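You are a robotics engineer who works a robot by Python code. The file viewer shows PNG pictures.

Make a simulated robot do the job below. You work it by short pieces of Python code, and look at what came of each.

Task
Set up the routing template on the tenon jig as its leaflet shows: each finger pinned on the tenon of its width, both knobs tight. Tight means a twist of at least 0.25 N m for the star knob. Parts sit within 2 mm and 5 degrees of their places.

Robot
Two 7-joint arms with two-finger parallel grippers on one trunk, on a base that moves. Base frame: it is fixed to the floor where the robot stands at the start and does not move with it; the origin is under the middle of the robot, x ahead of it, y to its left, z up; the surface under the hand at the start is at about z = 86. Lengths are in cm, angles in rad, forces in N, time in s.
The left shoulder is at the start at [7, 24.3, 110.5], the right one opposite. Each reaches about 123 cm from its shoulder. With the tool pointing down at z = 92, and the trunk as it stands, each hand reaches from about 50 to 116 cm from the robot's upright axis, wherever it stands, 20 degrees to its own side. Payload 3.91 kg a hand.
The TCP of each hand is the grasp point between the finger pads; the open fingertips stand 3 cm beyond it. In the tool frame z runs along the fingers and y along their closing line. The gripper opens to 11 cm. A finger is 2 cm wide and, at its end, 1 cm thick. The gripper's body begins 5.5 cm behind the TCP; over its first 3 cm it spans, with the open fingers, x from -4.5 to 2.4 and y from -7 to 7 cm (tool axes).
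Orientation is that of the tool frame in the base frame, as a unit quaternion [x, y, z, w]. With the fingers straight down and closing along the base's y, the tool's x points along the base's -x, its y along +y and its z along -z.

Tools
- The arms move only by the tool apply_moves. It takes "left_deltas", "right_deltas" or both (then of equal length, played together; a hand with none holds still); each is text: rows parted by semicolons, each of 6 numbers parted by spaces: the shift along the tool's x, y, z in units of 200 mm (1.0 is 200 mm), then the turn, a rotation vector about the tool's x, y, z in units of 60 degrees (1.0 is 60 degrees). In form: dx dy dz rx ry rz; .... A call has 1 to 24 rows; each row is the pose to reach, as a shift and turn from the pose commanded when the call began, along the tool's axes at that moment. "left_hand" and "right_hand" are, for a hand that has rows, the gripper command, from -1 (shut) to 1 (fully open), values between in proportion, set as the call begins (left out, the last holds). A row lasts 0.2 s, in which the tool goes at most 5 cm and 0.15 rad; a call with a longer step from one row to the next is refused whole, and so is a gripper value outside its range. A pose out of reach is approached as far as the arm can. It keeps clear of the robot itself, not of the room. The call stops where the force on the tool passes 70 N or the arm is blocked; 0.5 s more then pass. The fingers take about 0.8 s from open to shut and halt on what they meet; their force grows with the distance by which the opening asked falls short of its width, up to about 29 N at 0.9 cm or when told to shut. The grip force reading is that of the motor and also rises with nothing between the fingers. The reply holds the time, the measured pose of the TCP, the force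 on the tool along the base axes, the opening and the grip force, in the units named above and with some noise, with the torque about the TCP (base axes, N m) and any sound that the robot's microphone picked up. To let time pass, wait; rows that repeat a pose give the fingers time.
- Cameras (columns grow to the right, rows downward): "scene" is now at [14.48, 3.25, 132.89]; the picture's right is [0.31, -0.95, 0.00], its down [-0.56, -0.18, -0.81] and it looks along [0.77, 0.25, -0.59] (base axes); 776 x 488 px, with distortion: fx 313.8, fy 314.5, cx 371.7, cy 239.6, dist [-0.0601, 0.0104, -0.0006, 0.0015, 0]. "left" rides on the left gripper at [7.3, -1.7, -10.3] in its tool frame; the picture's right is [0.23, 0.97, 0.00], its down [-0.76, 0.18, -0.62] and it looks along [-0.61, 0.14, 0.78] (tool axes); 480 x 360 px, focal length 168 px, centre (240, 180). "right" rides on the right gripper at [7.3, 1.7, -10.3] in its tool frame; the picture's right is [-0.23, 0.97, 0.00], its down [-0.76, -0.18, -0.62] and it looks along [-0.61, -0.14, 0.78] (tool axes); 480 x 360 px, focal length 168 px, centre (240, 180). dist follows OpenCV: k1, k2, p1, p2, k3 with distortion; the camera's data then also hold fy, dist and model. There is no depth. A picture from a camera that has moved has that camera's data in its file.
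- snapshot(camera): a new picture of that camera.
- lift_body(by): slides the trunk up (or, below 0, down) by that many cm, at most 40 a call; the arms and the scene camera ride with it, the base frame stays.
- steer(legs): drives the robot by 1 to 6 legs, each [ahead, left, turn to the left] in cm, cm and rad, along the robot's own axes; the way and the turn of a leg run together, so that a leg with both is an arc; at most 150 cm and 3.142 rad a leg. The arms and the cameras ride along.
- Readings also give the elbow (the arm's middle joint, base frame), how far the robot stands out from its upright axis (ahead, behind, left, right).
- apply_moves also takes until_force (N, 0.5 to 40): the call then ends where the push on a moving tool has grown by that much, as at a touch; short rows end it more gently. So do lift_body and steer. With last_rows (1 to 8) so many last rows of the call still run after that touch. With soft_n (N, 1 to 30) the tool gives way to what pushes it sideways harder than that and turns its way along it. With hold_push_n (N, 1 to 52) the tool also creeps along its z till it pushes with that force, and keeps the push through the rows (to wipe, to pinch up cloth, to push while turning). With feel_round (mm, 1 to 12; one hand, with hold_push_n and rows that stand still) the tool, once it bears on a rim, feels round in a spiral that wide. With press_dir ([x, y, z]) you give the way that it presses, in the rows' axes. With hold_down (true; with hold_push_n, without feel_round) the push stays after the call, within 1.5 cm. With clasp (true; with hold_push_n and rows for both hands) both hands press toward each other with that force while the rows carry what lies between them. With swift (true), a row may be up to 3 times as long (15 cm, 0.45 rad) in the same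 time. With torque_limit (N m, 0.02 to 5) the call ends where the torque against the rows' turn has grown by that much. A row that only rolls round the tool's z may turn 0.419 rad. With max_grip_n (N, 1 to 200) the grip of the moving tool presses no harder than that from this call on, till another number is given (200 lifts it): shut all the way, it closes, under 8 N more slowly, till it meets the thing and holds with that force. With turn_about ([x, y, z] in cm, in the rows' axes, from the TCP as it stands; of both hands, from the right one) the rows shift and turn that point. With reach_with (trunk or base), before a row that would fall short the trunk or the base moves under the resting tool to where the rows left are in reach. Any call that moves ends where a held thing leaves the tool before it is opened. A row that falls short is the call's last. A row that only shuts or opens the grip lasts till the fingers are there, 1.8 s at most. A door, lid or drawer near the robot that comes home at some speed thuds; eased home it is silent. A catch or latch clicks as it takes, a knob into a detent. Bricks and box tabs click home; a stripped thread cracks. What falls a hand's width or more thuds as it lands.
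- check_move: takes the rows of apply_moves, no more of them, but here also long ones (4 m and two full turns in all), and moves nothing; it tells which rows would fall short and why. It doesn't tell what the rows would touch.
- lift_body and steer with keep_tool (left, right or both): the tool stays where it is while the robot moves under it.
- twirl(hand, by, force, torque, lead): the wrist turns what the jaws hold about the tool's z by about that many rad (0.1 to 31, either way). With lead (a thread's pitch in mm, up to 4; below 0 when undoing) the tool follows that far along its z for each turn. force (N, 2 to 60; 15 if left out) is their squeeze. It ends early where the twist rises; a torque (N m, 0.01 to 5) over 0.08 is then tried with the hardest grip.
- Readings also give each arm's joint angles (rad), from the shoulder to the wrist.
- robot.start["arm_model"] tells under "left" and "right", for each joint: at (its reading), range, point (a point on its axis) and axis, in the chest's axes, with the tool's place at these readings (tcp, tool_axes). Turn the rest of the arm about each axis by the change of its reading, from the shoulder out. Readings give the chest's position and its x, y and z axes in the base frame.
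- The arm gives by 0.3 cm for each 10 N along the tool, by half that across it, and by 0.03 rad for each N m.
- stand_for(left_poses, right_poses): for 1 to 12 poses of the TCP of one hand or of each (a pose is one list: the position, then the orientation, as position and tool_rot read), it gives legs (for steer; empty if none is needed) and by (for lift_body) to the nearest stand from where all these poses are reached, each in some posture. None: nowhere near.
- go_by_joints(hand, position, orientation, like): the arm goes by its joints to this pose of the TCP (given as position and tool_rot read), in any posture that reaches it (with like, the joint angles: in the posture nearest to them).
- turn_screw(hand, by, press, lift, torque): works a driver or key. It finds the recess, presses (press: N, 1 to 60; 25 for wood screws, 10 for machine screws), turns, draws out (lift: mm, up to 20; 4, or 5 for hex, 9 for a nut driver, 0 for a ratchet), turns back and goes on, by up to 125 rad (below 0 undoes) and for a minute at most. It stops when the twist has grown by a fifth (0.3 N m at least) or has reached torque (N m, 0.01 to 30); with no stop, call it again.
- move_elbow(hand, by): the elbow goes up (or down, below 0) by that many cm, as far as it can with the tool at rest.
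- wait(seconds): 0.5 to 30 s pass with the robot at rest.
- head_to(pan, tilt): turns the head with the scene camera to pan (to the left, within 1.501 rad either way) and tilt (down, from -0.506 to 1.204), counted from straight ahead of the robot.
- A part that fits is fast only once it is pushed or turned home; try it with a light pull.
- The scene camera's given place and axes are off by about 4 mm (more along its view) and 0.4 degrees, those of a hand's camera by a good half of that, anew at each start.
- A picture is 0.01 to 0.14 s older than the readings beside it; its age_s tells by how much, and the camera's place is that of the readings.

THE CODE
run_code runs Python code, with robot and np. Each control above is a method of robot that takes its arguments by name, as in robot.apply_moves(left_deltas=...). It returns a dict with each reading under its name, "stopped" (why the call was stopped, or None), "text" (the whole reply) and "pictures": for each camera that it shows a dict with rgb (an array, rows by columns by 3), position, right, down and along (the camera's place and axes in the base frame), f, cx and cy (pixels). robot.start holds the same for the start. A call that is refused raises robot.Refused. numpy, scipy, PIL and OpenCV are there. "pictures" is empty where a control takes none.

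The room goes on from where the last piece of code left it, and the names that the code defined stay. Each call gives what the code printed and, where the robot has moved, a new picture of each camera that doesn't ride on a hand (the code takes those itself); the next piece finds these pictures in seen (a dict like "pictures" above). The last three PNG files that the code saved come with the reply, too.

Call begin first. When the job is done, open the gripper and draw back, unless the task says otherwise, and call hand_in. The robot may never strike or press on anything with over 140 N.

Request:
begin()

```text
The code runs in /workdir/runs/start0.
clock: 0.0
left_position: [46.91, 57.23, 111.84]
left_tool_rot: [0.001, 1.0, 0.001, 0.0]
left_contact_force: [0.2, -0.1, -0.1]
left_wrist_torque: [0.02, -0.02, 0.01]
left_gripper_width: 11.01
left_gripper_force: 0.1
left_joint angles: [-0.75, 1.48, 1.264, 2.178, 1.817, -2.021, 0.585]
left_elbow: [6.63, 78.41, 108.89]
right_position: [75.15, 4.98, 116.91]
right_tool_rot: [-0.001, 1.0, -0.001, 0.0]
right_contact_force: [0.3, 0.4, -0.2]
right_wrist_torque: [-0.01, -0.02, -0.04]
right_gripper_width: 11.0
right_gripper_force: 0.1
right_joint angles: [1.655, 0.333, -1.183, 1.609, -1.473, 1.977, -1.831]
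right_elbow: [58.81, -38.77, 116.5]
trunk travel left (down, up): [-55.0, 39.0]
robot x, y, heading: [-0.12, 0.05, 0.004]
stands out: [80.8, 27.0, 87.1, 47.2]
chest position: [0.83, 0.5, 110.39]
chest axes: [[1.0, 0.0, -0.0077], [0.0, 1.0, -0.0041], [0.0077, 0.0041, 1.0]]
head pan, tilt: [0.311, 0.623]
at 0 s; pictures: scene
```

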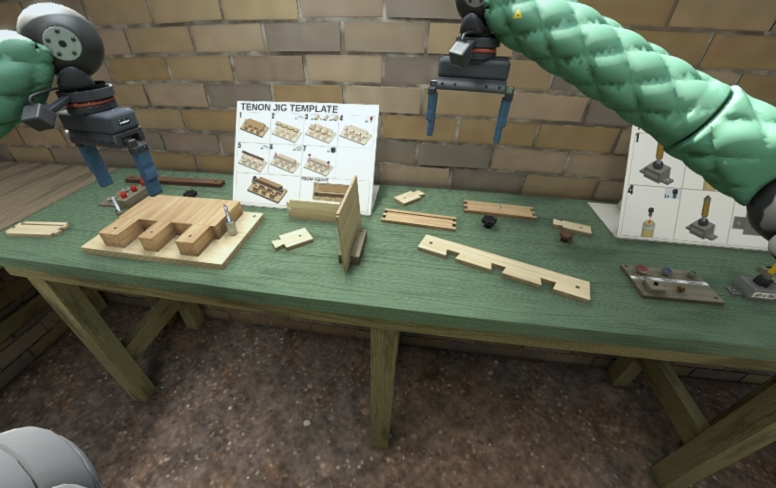

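```python
from PIL import Image
import cv2, os
print(robot.start.keys())
print(robot.start['arm_model'])
def save(name, rgb, s=1):
    im=Image.fromarray(rgb)
    if s!=1: im=im.resize((int(im.width*s),int(im.height*s)),Image.LANCZOS)
    im.save(name)
sc=robot.start['pictures']['scene']
print({k:v for k,v in sc.items() if k!='rgb'})
l=robot.snapshot(camera='left'); r=robot.snapshot(camera='right')
print(l['text'])
L=l['pictures']['left']; R=r['pictures']['right']
print({k:v for k,v in L.items() if k!='rgb'})
save('l.png',L['rgb'],2); save('r.png',R['rgb'],2)
save('s.png',sc['rgb'][80:320,0:400],3.5)
```

```text
dict_keys(['stopped', 'text', 'clock', 'left_position', 'left_tool_rot', 'left_contact_force', 'left_wrist_torque', 'left_gripper_width', 'left_gripper_force', 'left_joint angles', 'left_elbow', 'right_position', 'right_tool_rot', 'right_contact_force', 'right_wrist_torque', 'right_gripper_width', 'right_gripper_force', 'right_joint angles', 'right_elbow', 'trunk travel left (down, up)', 'robot x, y, heading', 'stands out', 'chest position', 'chest axes', 'head pan, tilt', 'pictures', 'arm_model'])
{'left': {'at': [-0.75067, 1.48056, 1.26414, 2.17869, 1.81619, -2.02109, 0.58451], 'range': [[-1.15192, 2.96706], [-0.40143, 2.56563], [-2.56563, 2.56563], [0.03491, 2.51327], [-2.86234, 2.86234], [-2.00713, 2.00713], [-3.00197, 3.00197]], 'point': [[6.14, 15.14, 0.18], [6.14, 23.8, 0.22], [5.15, 39.96, -0.79], [6.05, 77.99, -1.31], [19.59, 73.21, 6.61], [44.87, 56.24, 21.63], [44.95, 56.28, 16.13]], 'axis': [[0.0, -1.0, -0.0041], [0.7365, 0.0028, -0.6764], [0.061, -0.9962, 0.0623], [0.4988, -0.0236, -0.8664], [-0.7445, 0.5001, -0.4423], [-0.5516, -0.834, -0.0145], [-0.0146, -0.0077, 0.9999]], 'slides': [False, False, False, False, False, False, False], 'tcp': [45.15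, 56.38, 2.63], 'tool_axes': [[-0.9999, 0.0, -0.0146], [-0.0001, 1.0, 0.0077], [0.0146, 0.0077, -0.9999]]}, 'right': {'at': [1.65544, 0.33353, -1.18316, 1.60902, -1.47341, 1.97659, -1.8312], 'range': [[-1.15192, 2.96706], [-0.40143, 2.56563], [-2.56563, 2.56563], [0.03491, 2.51327], [-2.86234, 2.86234], [-2.00713, 2.00713], [-3.00197, 3.00197]], 'point': [[6.14, -16.04, 0.06], [6.14, -24.7, 0.02], [21.41, -30.02, 1.41], [58.02, -39.18, 6.17], [65.23, -26.13, 13.01], [73.06, 3.91, 26.74], [73.14, 3.95, 21.24]], 'axis': [[0.0, -1.0, -0.0041], [0.0922, 0.0041, -0.9957], [0.9409, -0.3277, 0.0858], [-0.2086, -0.3609, 0.909], [0.2307, 0.885, 0.4043], [-0.9662, 0.2576, -0.0124], [0.0147, 0.0069, -0.9999]], 'slides': [False, False, False, False, False, False, False], 'tcp': [73.34, 4.04, 7.74], 'tool_axes': [[-0.9999, 0.0001, -0.0147], [0.0, 1.0, 0.0069], [0.0147, 0.0069, -0.9999]]}}
{'position': array([ 14.48,   3.25, 132.89]), 'right': array([ 0.3055, -0.9522,  0.0015]), 'down': array([-0.5619, -0.1816, -0.807 ]), 'along': array([ 0.7687,  0.2457, -0.5905]), 'f': 313.8, 'cx': 371.7, 'cy': 239.6, 'fy': 314.5, 'dist': array([-0.0601,  0.0104, -0.0006,  0.0015,  0.    ]), 'model': 'radial', 'age_s': 0.023}
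taken
{'position': array([ 39.64,  55.62, 122.05]), 'right': array([-2.264e-01,  9.740e-01,  3.000e-04]), 'down': array([0.7625, 0.177 , 0.6223]), 'along': array([ 0.606 ,  0.1411, -0.7828]), 'f': 168.2, 'cx': 240.0, 'cy': 180.0, 'age_s': 0.04}
at 0 s; pictures: l.png, r.png, s.png
```

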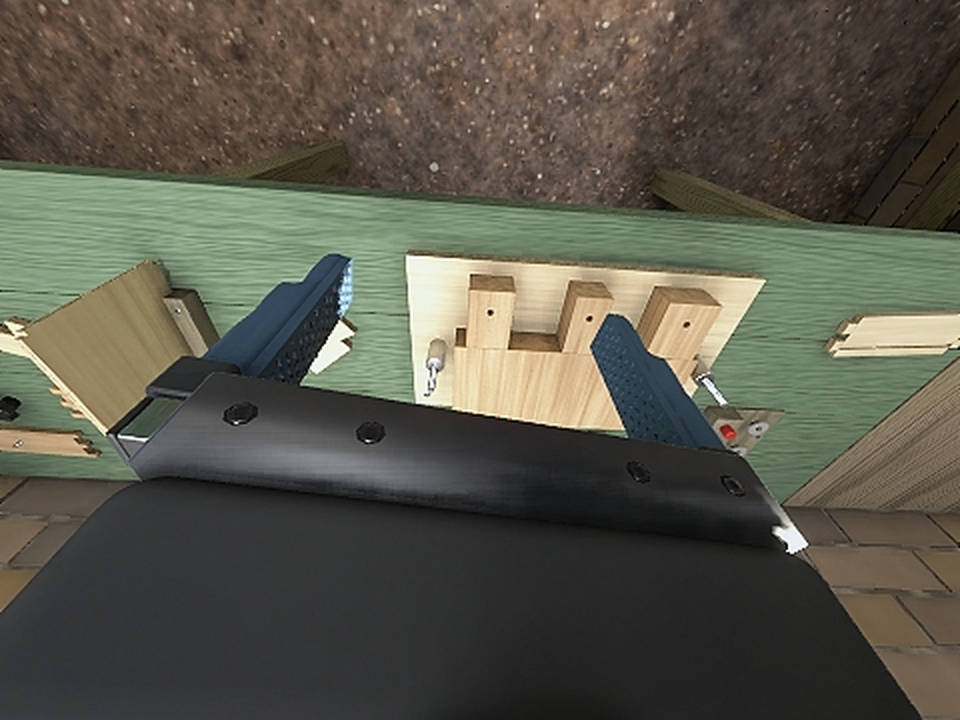

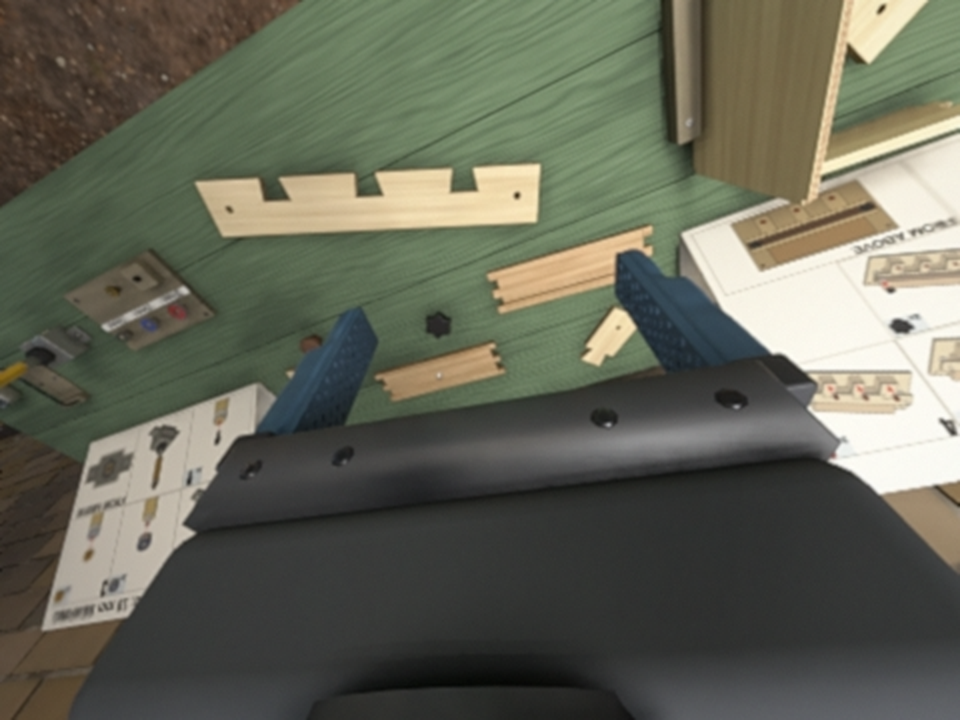

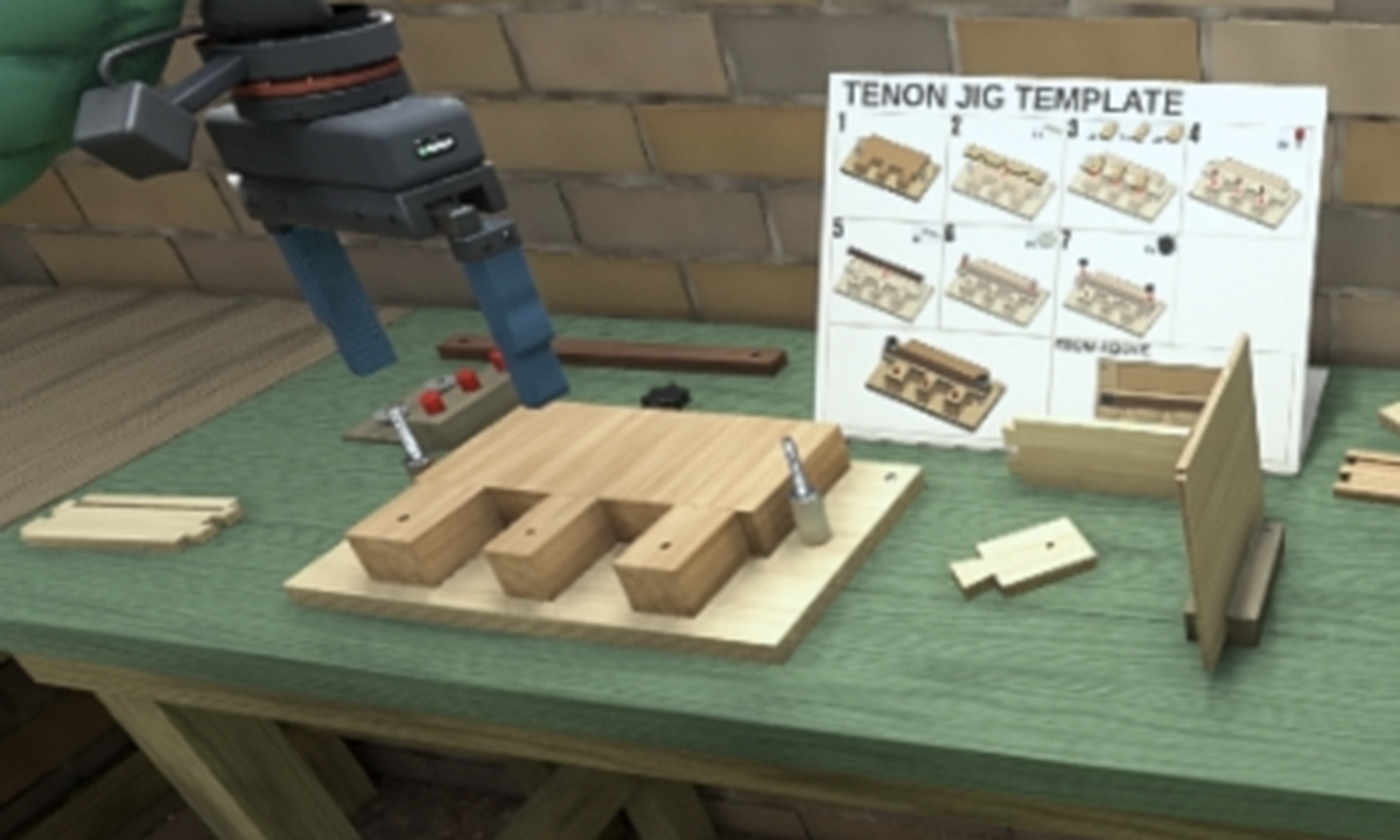

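```python
from scipy.spatial.transform import Rotation as Rot, Slerp
np.set_printoptions(precision=2,suppress=True,linewidth=150)
def ray(P,u,v):
    if 'dist' in P and P.get('dist') is not None:
        K=np.array([[P['f'],0,P['cx']],[0,P.get('fy',P['f']),P['cy']],[0,0,1.]])
        x,y=cv2.undistortPoints(np.array([[[u,v]]],float),K,np.array(P['dist'],float))[0,0]
    else:
        x=(u-P['cx'])/P['f']; y=(v-P['cy'])/P['f']
    d=np.array(P['along'])+x*np.array(P['right'])+y*np.array(P['down'])
    return d/np.linalg.norm(d)
def bp(P,u,v,z):
    d=ray(P,u,v); o=np.array(P['position']); return o+d*(z-o[2])/d[2]
def proj(P,X):
    X=np.atleast_2d(np.array(X,float))-np.array(P['position'])
    c=np.stack([X@P['right'],X@P['down'],X@P['along']],1)
    if 'dist' in P and P.get('dist') is not None:
        K=np.array([[P['f'],0,P['cx']],[0,P.get('fy',P['f']),P['cy']],[0,0,1.]])
        return cv2.projectPoints(c,np.zeros(3),np.zeros(3),K,np.array(P['dist'],float))[0][:,0]
    return np.stack([P['cx']+P['f']*c[:,0]/c[:,2],P['cy']+P['f']*c[:,1]/c[:,2]],1)
def tri(obs):
    A=np.zeros((3,3));b=np.zeros(3)
    for P,u,v in obs:
        d=ray(P,u,v);M=np.eye(3)-np.outer(d,d);A+=M;b+=M@np.array(P['position'])
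    X=np.linalg.solve(A,b)
    return X,[np.round(proj(P,X)[0]-[u,v],1) for P,u,v in obs]
S0=sc
for n,(u,v) in dict(leafL=(233,204),leafR=(371,215),jigFL=(81,250),jigFR=(223,268),jigBR=(264,215),finger1=(293,239),finger2=(409,198),finger3=(572,228),knob1=(488,222),knob2=(190,194),barL=(126,181),barR=(223,186),block=(125,198),combL=(421,245),combR=(590,292),wall1=(346,272),wall2=(355,250),edge1=(0,256),edge2=(400,310),edge3=(770,345),back=(400,185),back2=(120,168),brownknob=(566,240)).items():
    print(n,bp(S0,u,v,86))
save('s.png',sc['rgb'][140:340,380:776],3.5)
```

```text
leafL [79.94 68.46 86.  ]
leafR [86.68 26.55 86.  ]
jigFL [48.49 91.67 86.  ]
jigFR [54.65 51.71 86.  ]
jigBR [77.35 55.68 86.  ]
finger1 [69.6  41.92 86.  ]
finger2 [99.78 18.42 86.  ]
finger3 [ 97.38 -27.62  86.  ]
knob1 [93.21 -5.3  86.  ]
knob2 [81.14 86.45 86.  ]
barL [ 82.1  117.15  86.  ]
barR [89.11 79.7  86.  ]
block [ 72.54 105.65  86.  ]
combL [77.12 10.46 86.  ]
combR [ 71.84 -26.75  86.  ]
wall1 [62.19 24.48 86.  ]
wall2 [70.22 25.31 86.  ]
edge1 [ 39.77 110.19  86.  ]
edge2 [55.2  10.47 86.  ]
edge3 [ 66.73 -56.51  86.  ]
back [107.63  23.18  86.  ]
back2 [ 90.11 130.55  86.  ]
brownknob [ 90.73 -24.99  86.  ]
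at 0 s; pictures: s.png
```

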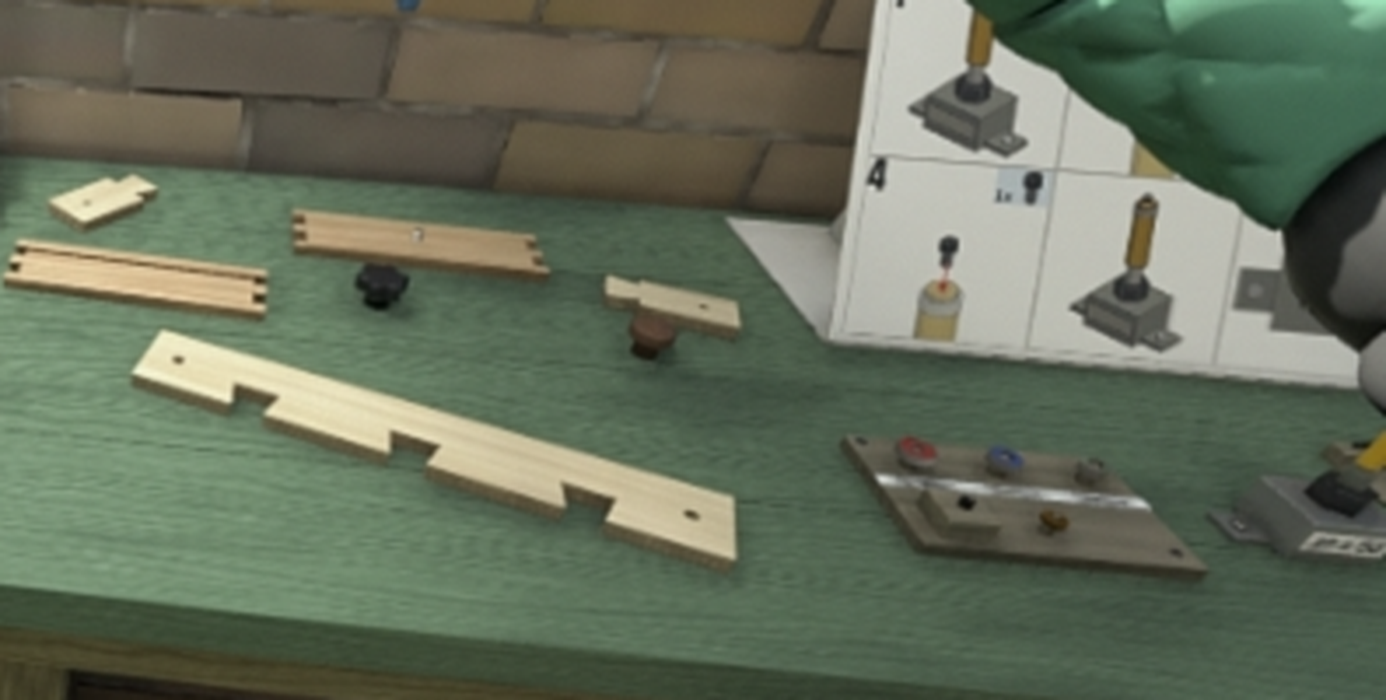

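```python
st=dict(robot.start)
def upd(r):
    global st
    for k,v in r.items():
        st[k]=v
    return r
def pose(h):
    return np.array(st[h+'_position'],float), Rot.from_quat(st[h+'_tool_rot'])
def brief(h,r=None):
    r=r or st
    p,R=pose(h)
    print(h,'p',p,'z',R.apply([0,0,1]).round(3).tolist(),'y',R.apply([0,1,0]).round(3).tolist(),'F',r.get(h+'_contact_force'),'T',r.get(h+'_wrist_torque'),'w',r.get(h+'_gripper_width'),'gf',r.get(h+'_gripper_force'),'stop',r.get('stopped'))
def rows_for(p0,R0,poses):
    out=[]
    for p,R in poses:
        d=R0.inv().apply(np.array(p)-p0)/20
        rv=(R0.inv()*R).as_rotvec()/(np.pi/3)
        out.append(' '.join('%.5f'%x for x in np.r_[d,rv]))
    return '; '.join(out)
def interp(p0,R0,p1,R1,step=4.0,astep=0.12,ease=True):
    d=np.linalg.norm(np.array(p1)-p0); a=(R0.inv()*R1).magnitude()
    n=max(1,int(np.ceil(max(d/step,a/astep))))
    rv=(R0.inv()*R1).as_rotvec()
    ts=[(i+1)/n for i in range(n)]
    return [(p0+(np.array(p1)-p0)*t,R0*Rot.from_rotvec(rv*t)) for t in ts]
def move(h,p=None,R=None,step=4.0,astep=0.12,hold=0,grip=None,quiet=False,**kw):
    p0,R0=pose(h)
    p=p0 if p is None else np.array(p,float); R=R0 if R is None else R
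    ps=interp(p0,R0,p,R,step,astep)
    ps+= [ps[-1]]*hold
    r=None
    while ps:
        chunk,ps=ps[:24],ps[24:]
        pc,Rc=pose(h)
        a={h+'_deltas':rows_for(pc,Rc,chunk)}
        if grip is not None: a[h+'_hand']=grip
        r=upd(robot.apply_moves(**a,**kw))
        if r['stopped']: break
    if not quiet: brief(h,r)
    return r
def check(h,p,R):
    p0,R0=pose(h)
    r=robot.check_move(**{h+'_deltas':rows_for(p0,R0,[(np.array(p,float),R)])})
    print(r['text']); return r
def snap(c):
    r=robot.snapshot(camera=c); return r['pictures'][c]
def Rdown(yaw=0,tilt=0):
    # fingers down, closing along base y rotated by yaw; tilt>0 swings fingertips forward (away from camera side)
    return Rot.from_euler('z',yaw)*Rot.from_euler('y',-tilt)*Rot.from_quat([0,1,0,0])
def up(P,s=2,name='l.png'):
    save(name,np.ascontiguousarray(P['rgb'][::-1,::-1]),s)
print(Rdown(0,0.5).apply([0,0,1]))
BY=0.16
check('left',[62,50,108],Rdown(BY,0.9))
```

```text
[ 0.48  0.   -0.88]
every row is in reach
at 0 s; pictures: scene
```

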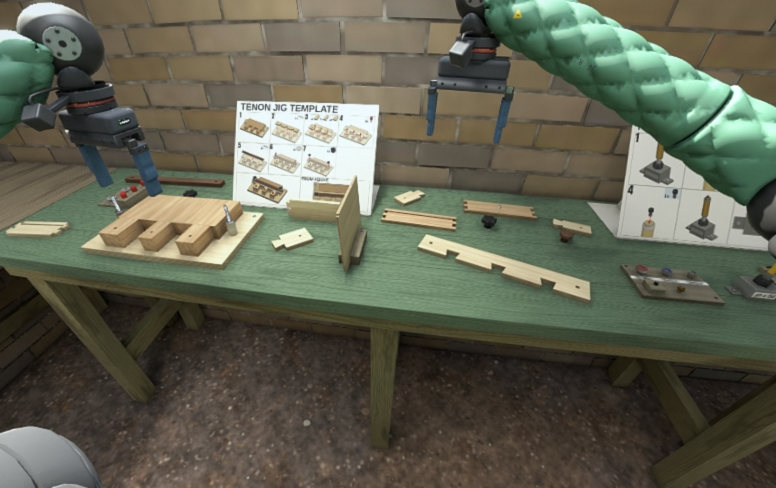

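```python
move('left',[70,47,115],Rdown(BY,0.9))
P=snap('left'); up(P,2.5)
```

```text
left p [ 70.02  46.94 115.18] z [0.772, 0.125, -0.623] y [-0.162, 0.987, -0.003] F [-0.8, 0.0, 0.1] T [0.01, 0.01, 0.0] w 11.01 gf 0.1 stop None
at 3 s; pictures: scene, l.png
```

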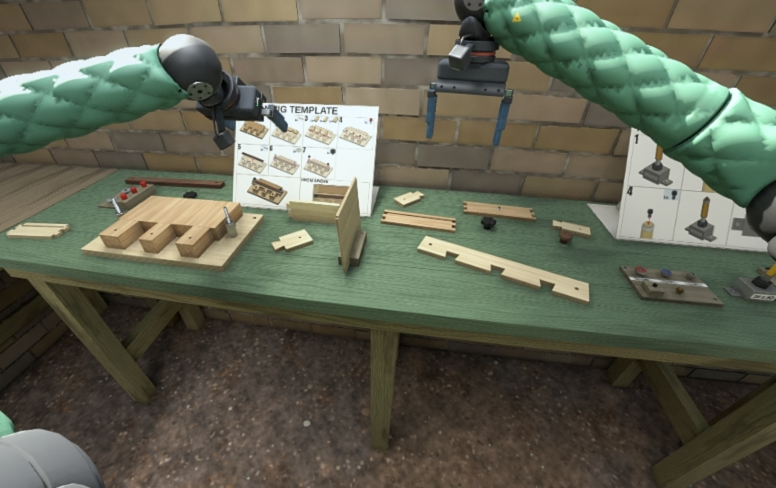

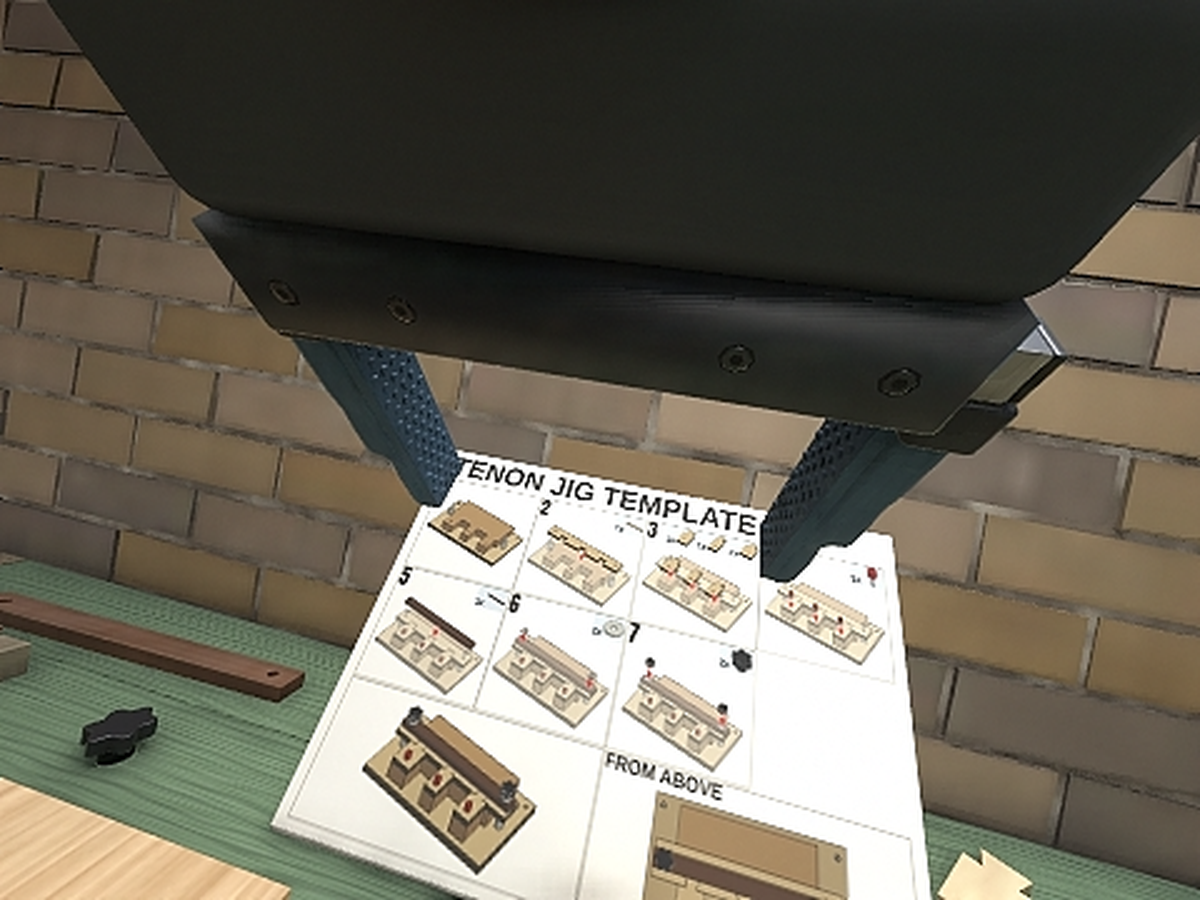

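```python
def fl(u,v,s=2.5): return (479.5-((u+.5)/s-.5), 359.5-((v+.5)/s-.5))
TR,e=tri([(S0,379,105),(P,*fl(890,535))]);print(TR,e)
TL,e=tri([(S0,237,101),(P,*fl(460,450))]);print(TL,e)
BL,e=tri([(S0,233,204),(P,*fl(272,825))]);print(BL,e)
P_leaf0=P
```

```text
[100.79  28.87 112.53] [array([-0.1, -0.4]), array([-0.1, -0.5])]
[ 90.46  66.67 113.24] [array([1.6, 0.8]), array([1.5, 1.3])]
[79.77 68.18 86.14] [array([ 0.3, -0. ]), array([ 0.6, -0. ])]
at 3 s; pictures: none, as the robot has not moved
```

```python
CAML=np.array([7.3,-1.7,-10.3])
ex=np.array([np.sin(0.19),-np.cos(0.19),0]); ey=(TL-BL); ey-=ex*(ey@ex); H=np.linalg.norm(ey); ey/=H
nn=np.cross(ex,ey); print(nn,H)
def leafview(a,b,d,tilt=0.85):
    c=BL+ex*a+ey*b+nn*d; R=Rdown(0.19,tilt)
    return c-R.apply(CAML),R
def rect(P,a0,a1,b0,b1,s=40):
    A,B=np.meshgrid(np.arange(a0,a1,1/s),np.arange(b1,b0,-1/s))
    X=BL+A[...,None]*ex+B[...,None]*ey
    uv=proj(P,X.reshape(-1,3)).reshape(*A.shape,2).astype(np.float32)
    return cv2.remap(P['rgb'],uv[...,0],uv[...,1],cv2.INTER_LANCZOS4)
p,R=leafview(10,21,21);print(p)
move('left',p,R); Pa=snap('left'); save('a.png',rect(Pa,-2,24,8,30,55))
p,R=leafview(29,21,21);print(p)
move('left',p,R); Pb=snap('left'); save('b.png',rect(Pb,17,43,8,30,55))
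```

```text
[-0.92 -0.18  0.35] 28.958605730922393
[ 81.64  60.09 111.89]
left p [ 81.67  60.05 111.87] z [0.739, 0.14, -0.659] y [-0.184, 0.983, 0.002] F [0.1, -0.6, -0.2] T [0.01, 0.01, -0.02] w 11.01 gf 0.1 stop None
[ 85.23  41.43 111.89]
left p [ 85.19  41.6  112.04] z [0.737, 0.15, -0.659] y [-0.198, 0.98, 0.002] F [-0.2, 0.0, -0.2] T [-0.01, -0.04, -0.05] w 11.01 gf 0.1 stop None
at 6 s; pictures: scene, a.png, b.png
```

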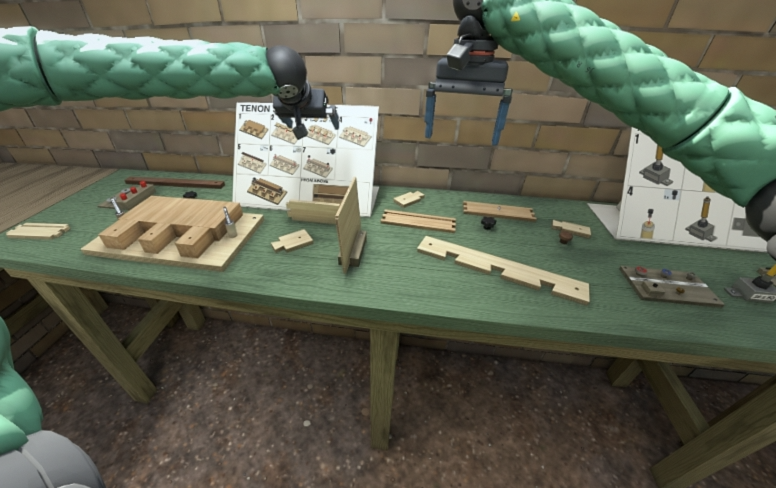

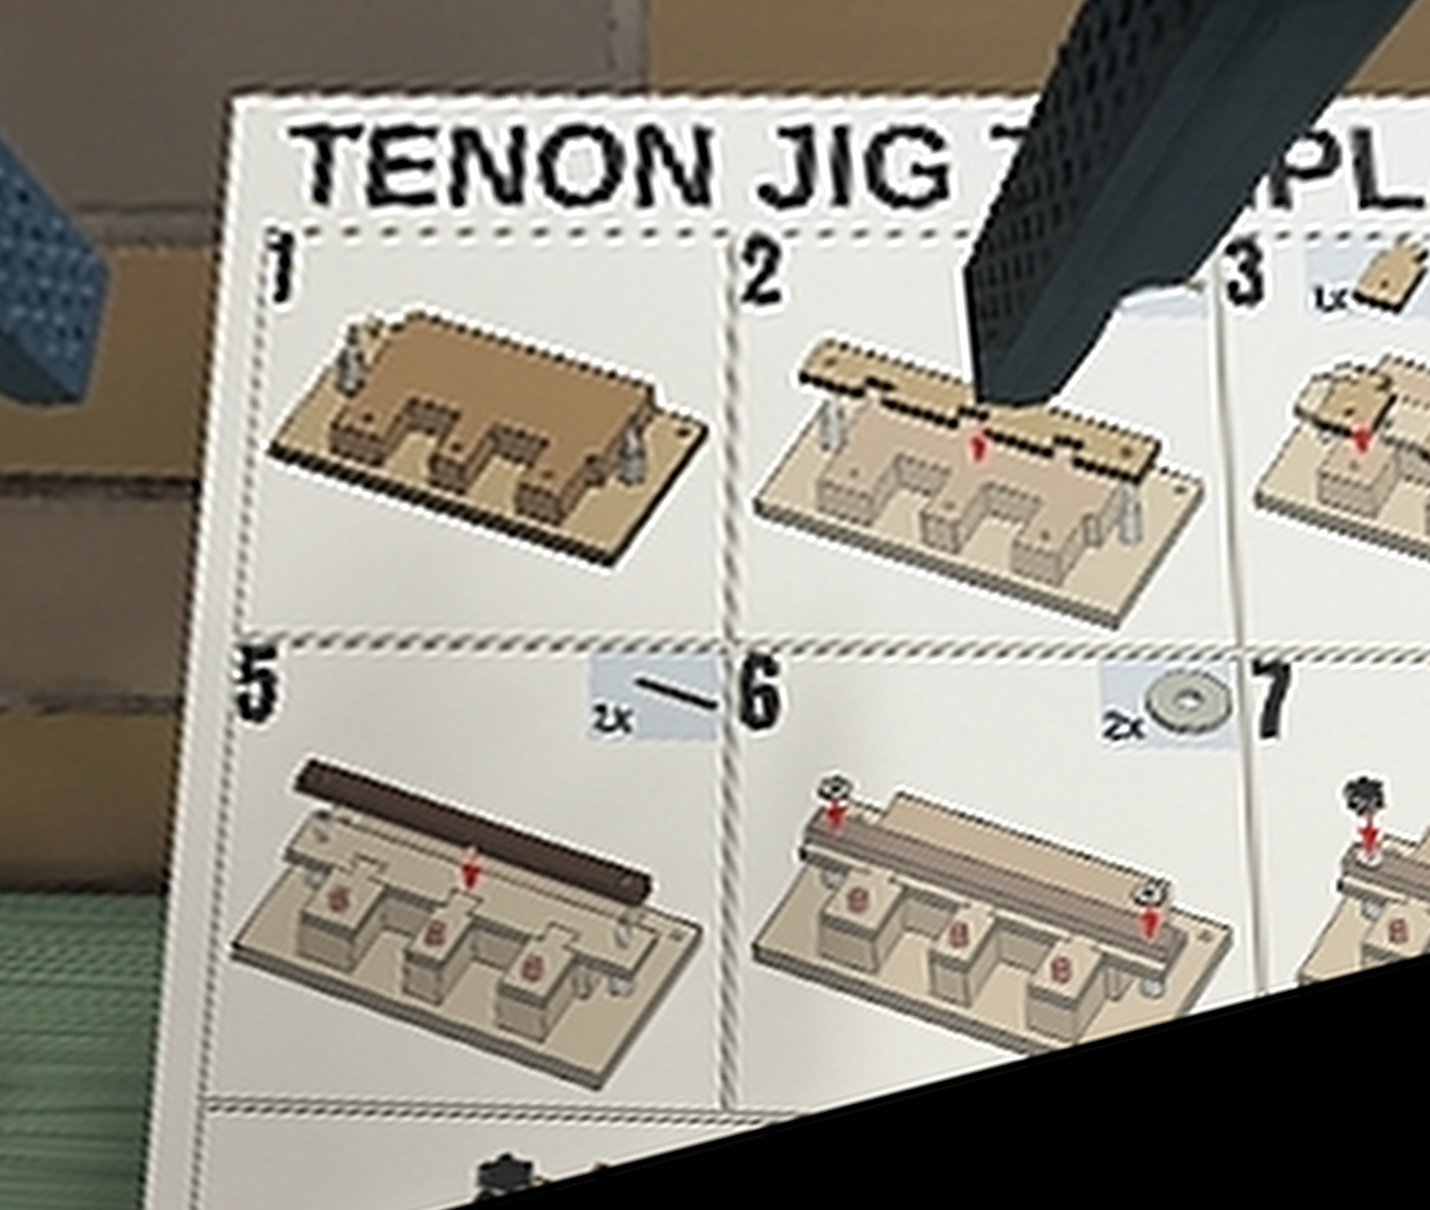

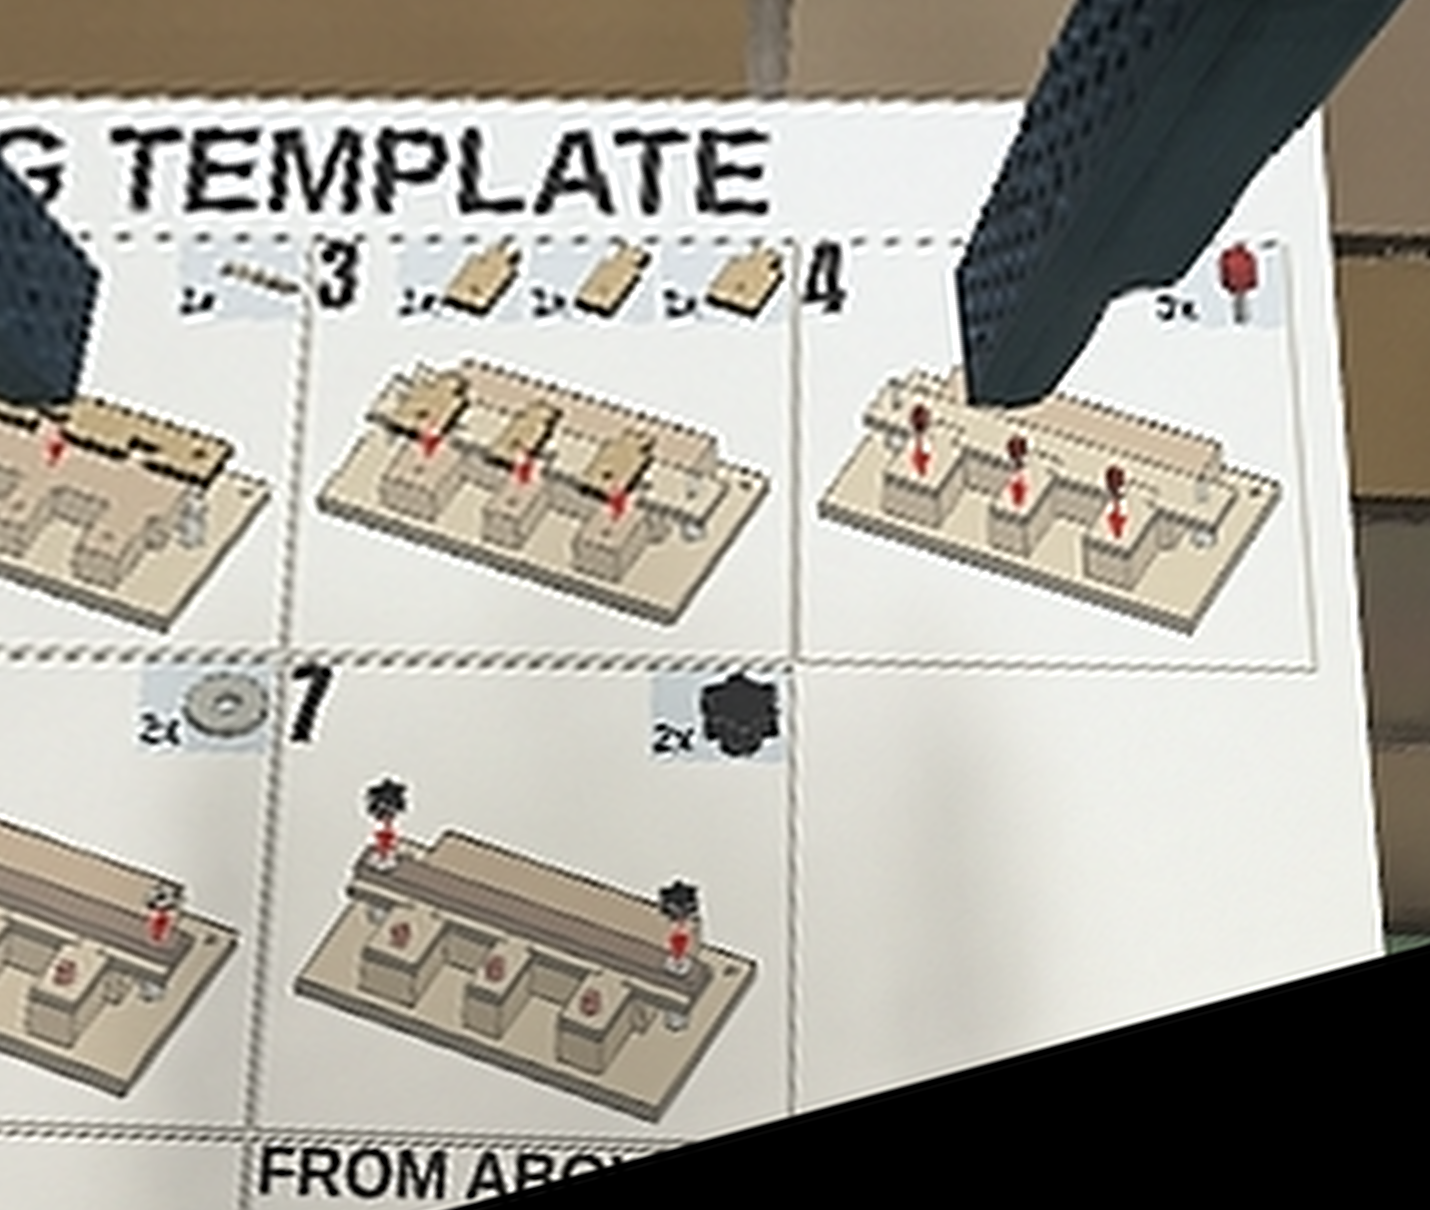

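```python
move('left',[80,42,107],Rdown(0.19,0.55)); Pc=snap('left'); save('a.png',rect(Pc,17,43,-2,14,55))
move('left',[77,59,105],Rdown(0.19,0.55)); Pd=snap('left'); save('b.png',rect(Pd,-2,24,-2,14,55))
```

```text
left p [ 80.05  41.9  106.89] z [0.51, 0.091, -0.855] y [-0.179, 0.984, -0.003] F [-0.1, 0.5, 0.2] T [0.01, -0.02, 0.0] w 11.01 gf 0.2 stop None
left p [ 76.89  59.07 104.85] z [0.514, 0.1, -0.852] y [-0.192, 0.981, -0.001] F [0.0, -0.3, -0.1] T [-0.01, -0.06, 0.01] w 11.01 gf 0.1 stop None
at 9 s; pictures: scene, a.png, b.png
```

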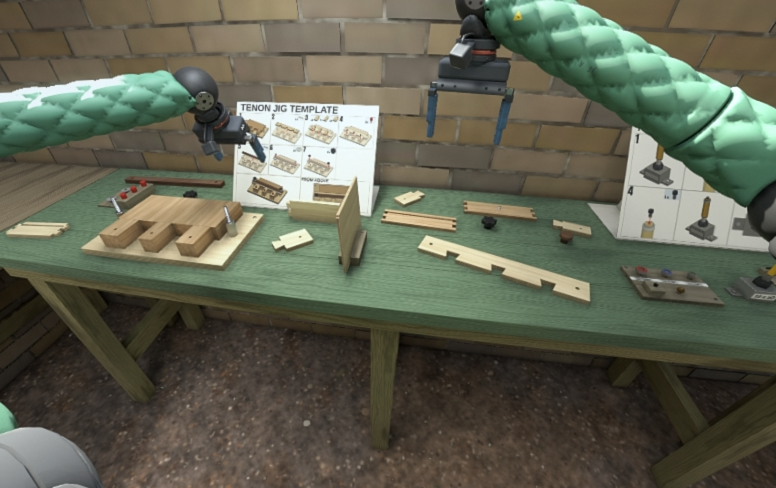

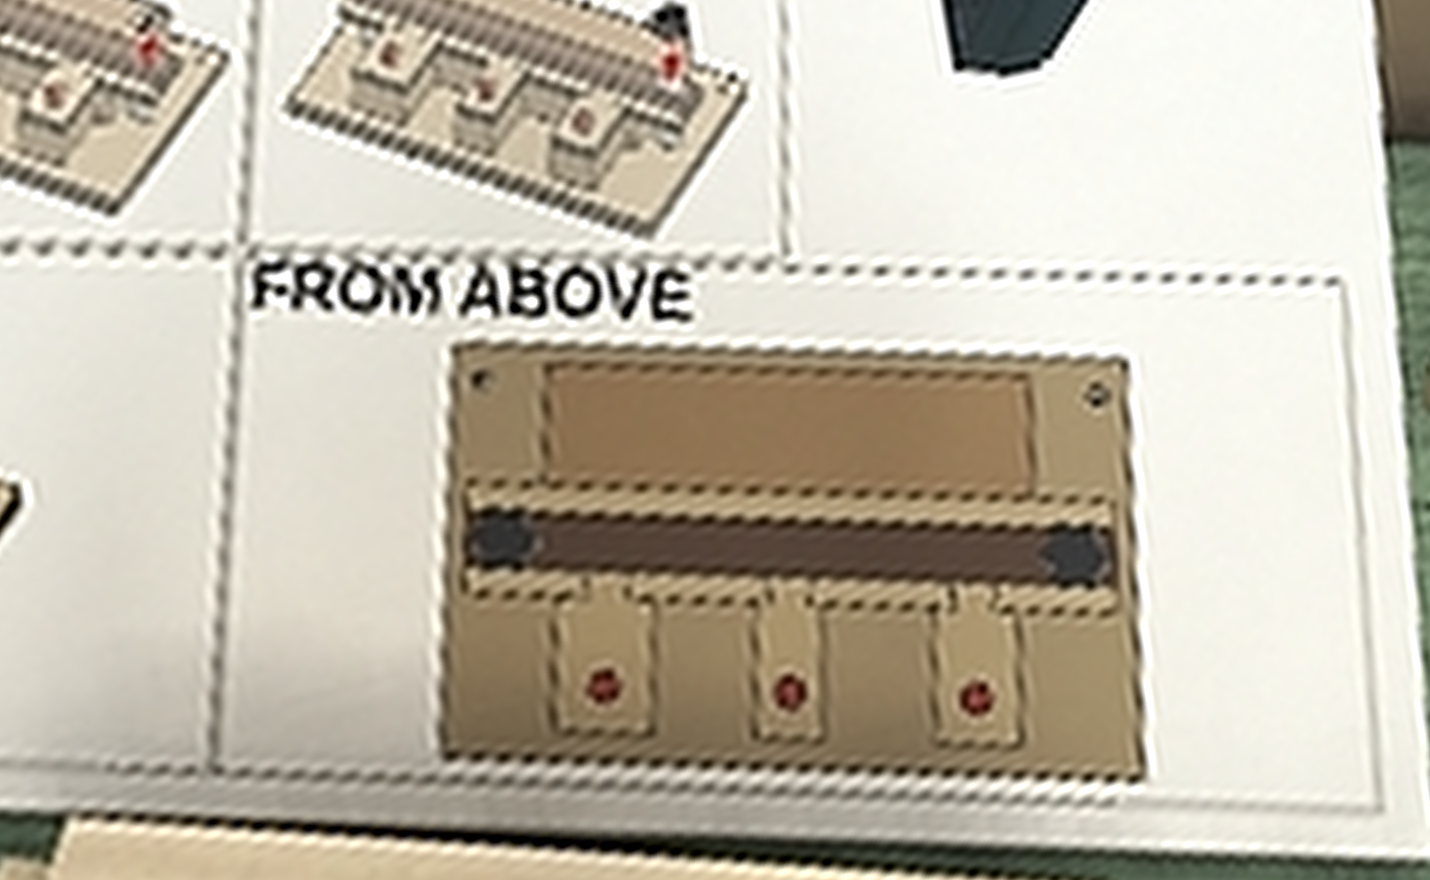

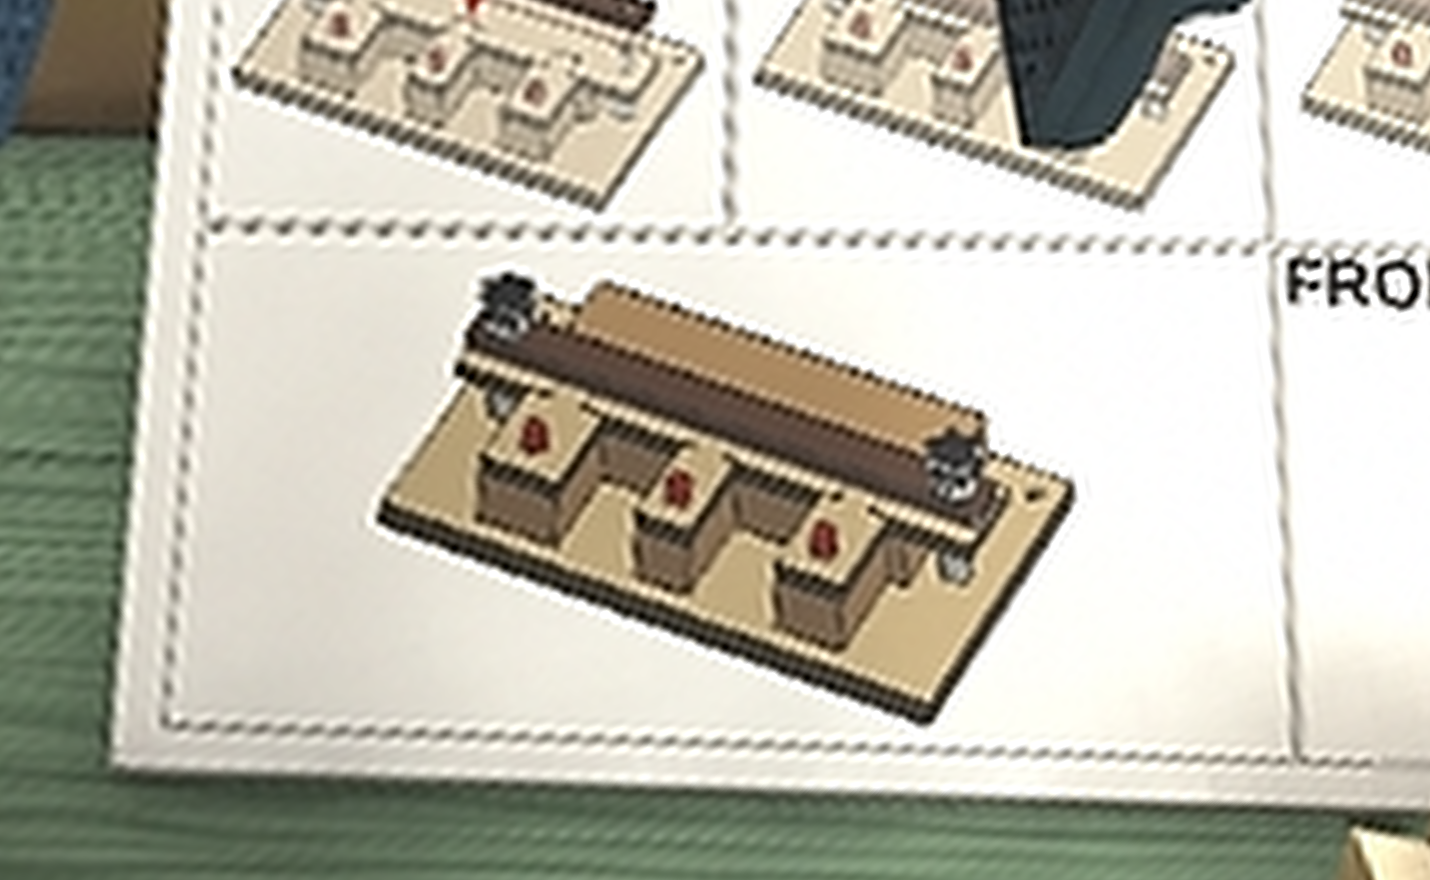

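```python
from PIL import ImageDraw
def ortho(P,c,hx,hy,z,s=40,grid=1,name=None,marks=None,lab=2):
    # picture: up = +x, left = +y (base frame)
    xs=c[0]+hx-(np.arange(int(2*hx*s))+.5)/s; ys=c[1]+hy-(np.arange(int(2*hy*s))+.5)/s
    Y,X=np.meshgrid(ys,xs); W=np.stack([X,Y,np.full_like(X,z)],-1)
    uv=proj(P,W.reshape(-1,3)).reshape(*X.shape,2).astype(np.float32)
    im=Image.fromarray(cv2.remap(P['rgb'],uv[...,0],uv[...,1],cv2.INTER_CUBIC))
    d=ImageDraw.Draw(im)
    f=lambda x,y:((c[1]+hy-y)*s,(c[0]+hx-x)*s)
    if grid:
        for x in np.arange(np.ceil((c[0]-hx)/grid)*grid,c[0]+hx,grid):
            for y in np.arange(np.ceil((c[1]-hy)/grid)*grid,c[1]+hy,grid):
                a,b=f(x,y); d.ellipse([a-1,b-1,a+1,b+1],fill=(0,255,255))
            if abs(x/lab-round(x/lab))<1e-6: d.text((2,f(x,0)[1]-5),'%g'%x,fill=(255,255,0))
        for y in np.arange(np.ceil((c[1]-hy)/lab)*lab,c[1]+hy,lab): d.text((f(0,y)[0]-6,2),'%g'%y,fill=(255,255,0))
    for m in (marks or []):
        a,b=f(m[0],m[1]); d.line([a-8,b,a+8,b],fill=(255,0,255)); d.line([a,b-8,a,b+8],fill=(255,0,255))
    if name: im.save(name)
    return im
def view(h='left'):
    P=snap(h); P['tp'],P['tR']=pose(h); return P
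move('left',[66,66,110],Rdown(BY,0.2))
move('left',[60,74,108],Rdown(BY,0.0)); J1=view(); up(J1,2.5,'a.png')
move('left',[72,98,108],Rdown(BY,0.0)); J2=view(); up(J2,2.5,'b.png')
```

```text
left p [ 65.88  66.01 110.07] z [0.201, 0.034, -0.979] y [-0.163, 0.987, 0.001] F [0.9, 0.2, 0.1] T [-0.04, 0.0, 0.01] w 11.01 gf 0.1 stop None
left p [ 60.13  73.87 107.97] z [-0.004, -0.004, -1.0] y [-0.157, 0.988, -0.004] F [0.0, -0.2, -0.8] T [0.01, 0.03, -0.04] w 11.01 gf 0.1 stop None
left p [ 71.79  98.22 108.25] z [0.0, 0.0, -1.0] y [-0.157, 0.988, 0.0] F [-0.1, 0.1, -0.8] T [0.0, 0.01, -0.01] w 11.01 gf 0.2 stop None
at 13 s; pictures: scene, a.png, b.png
```

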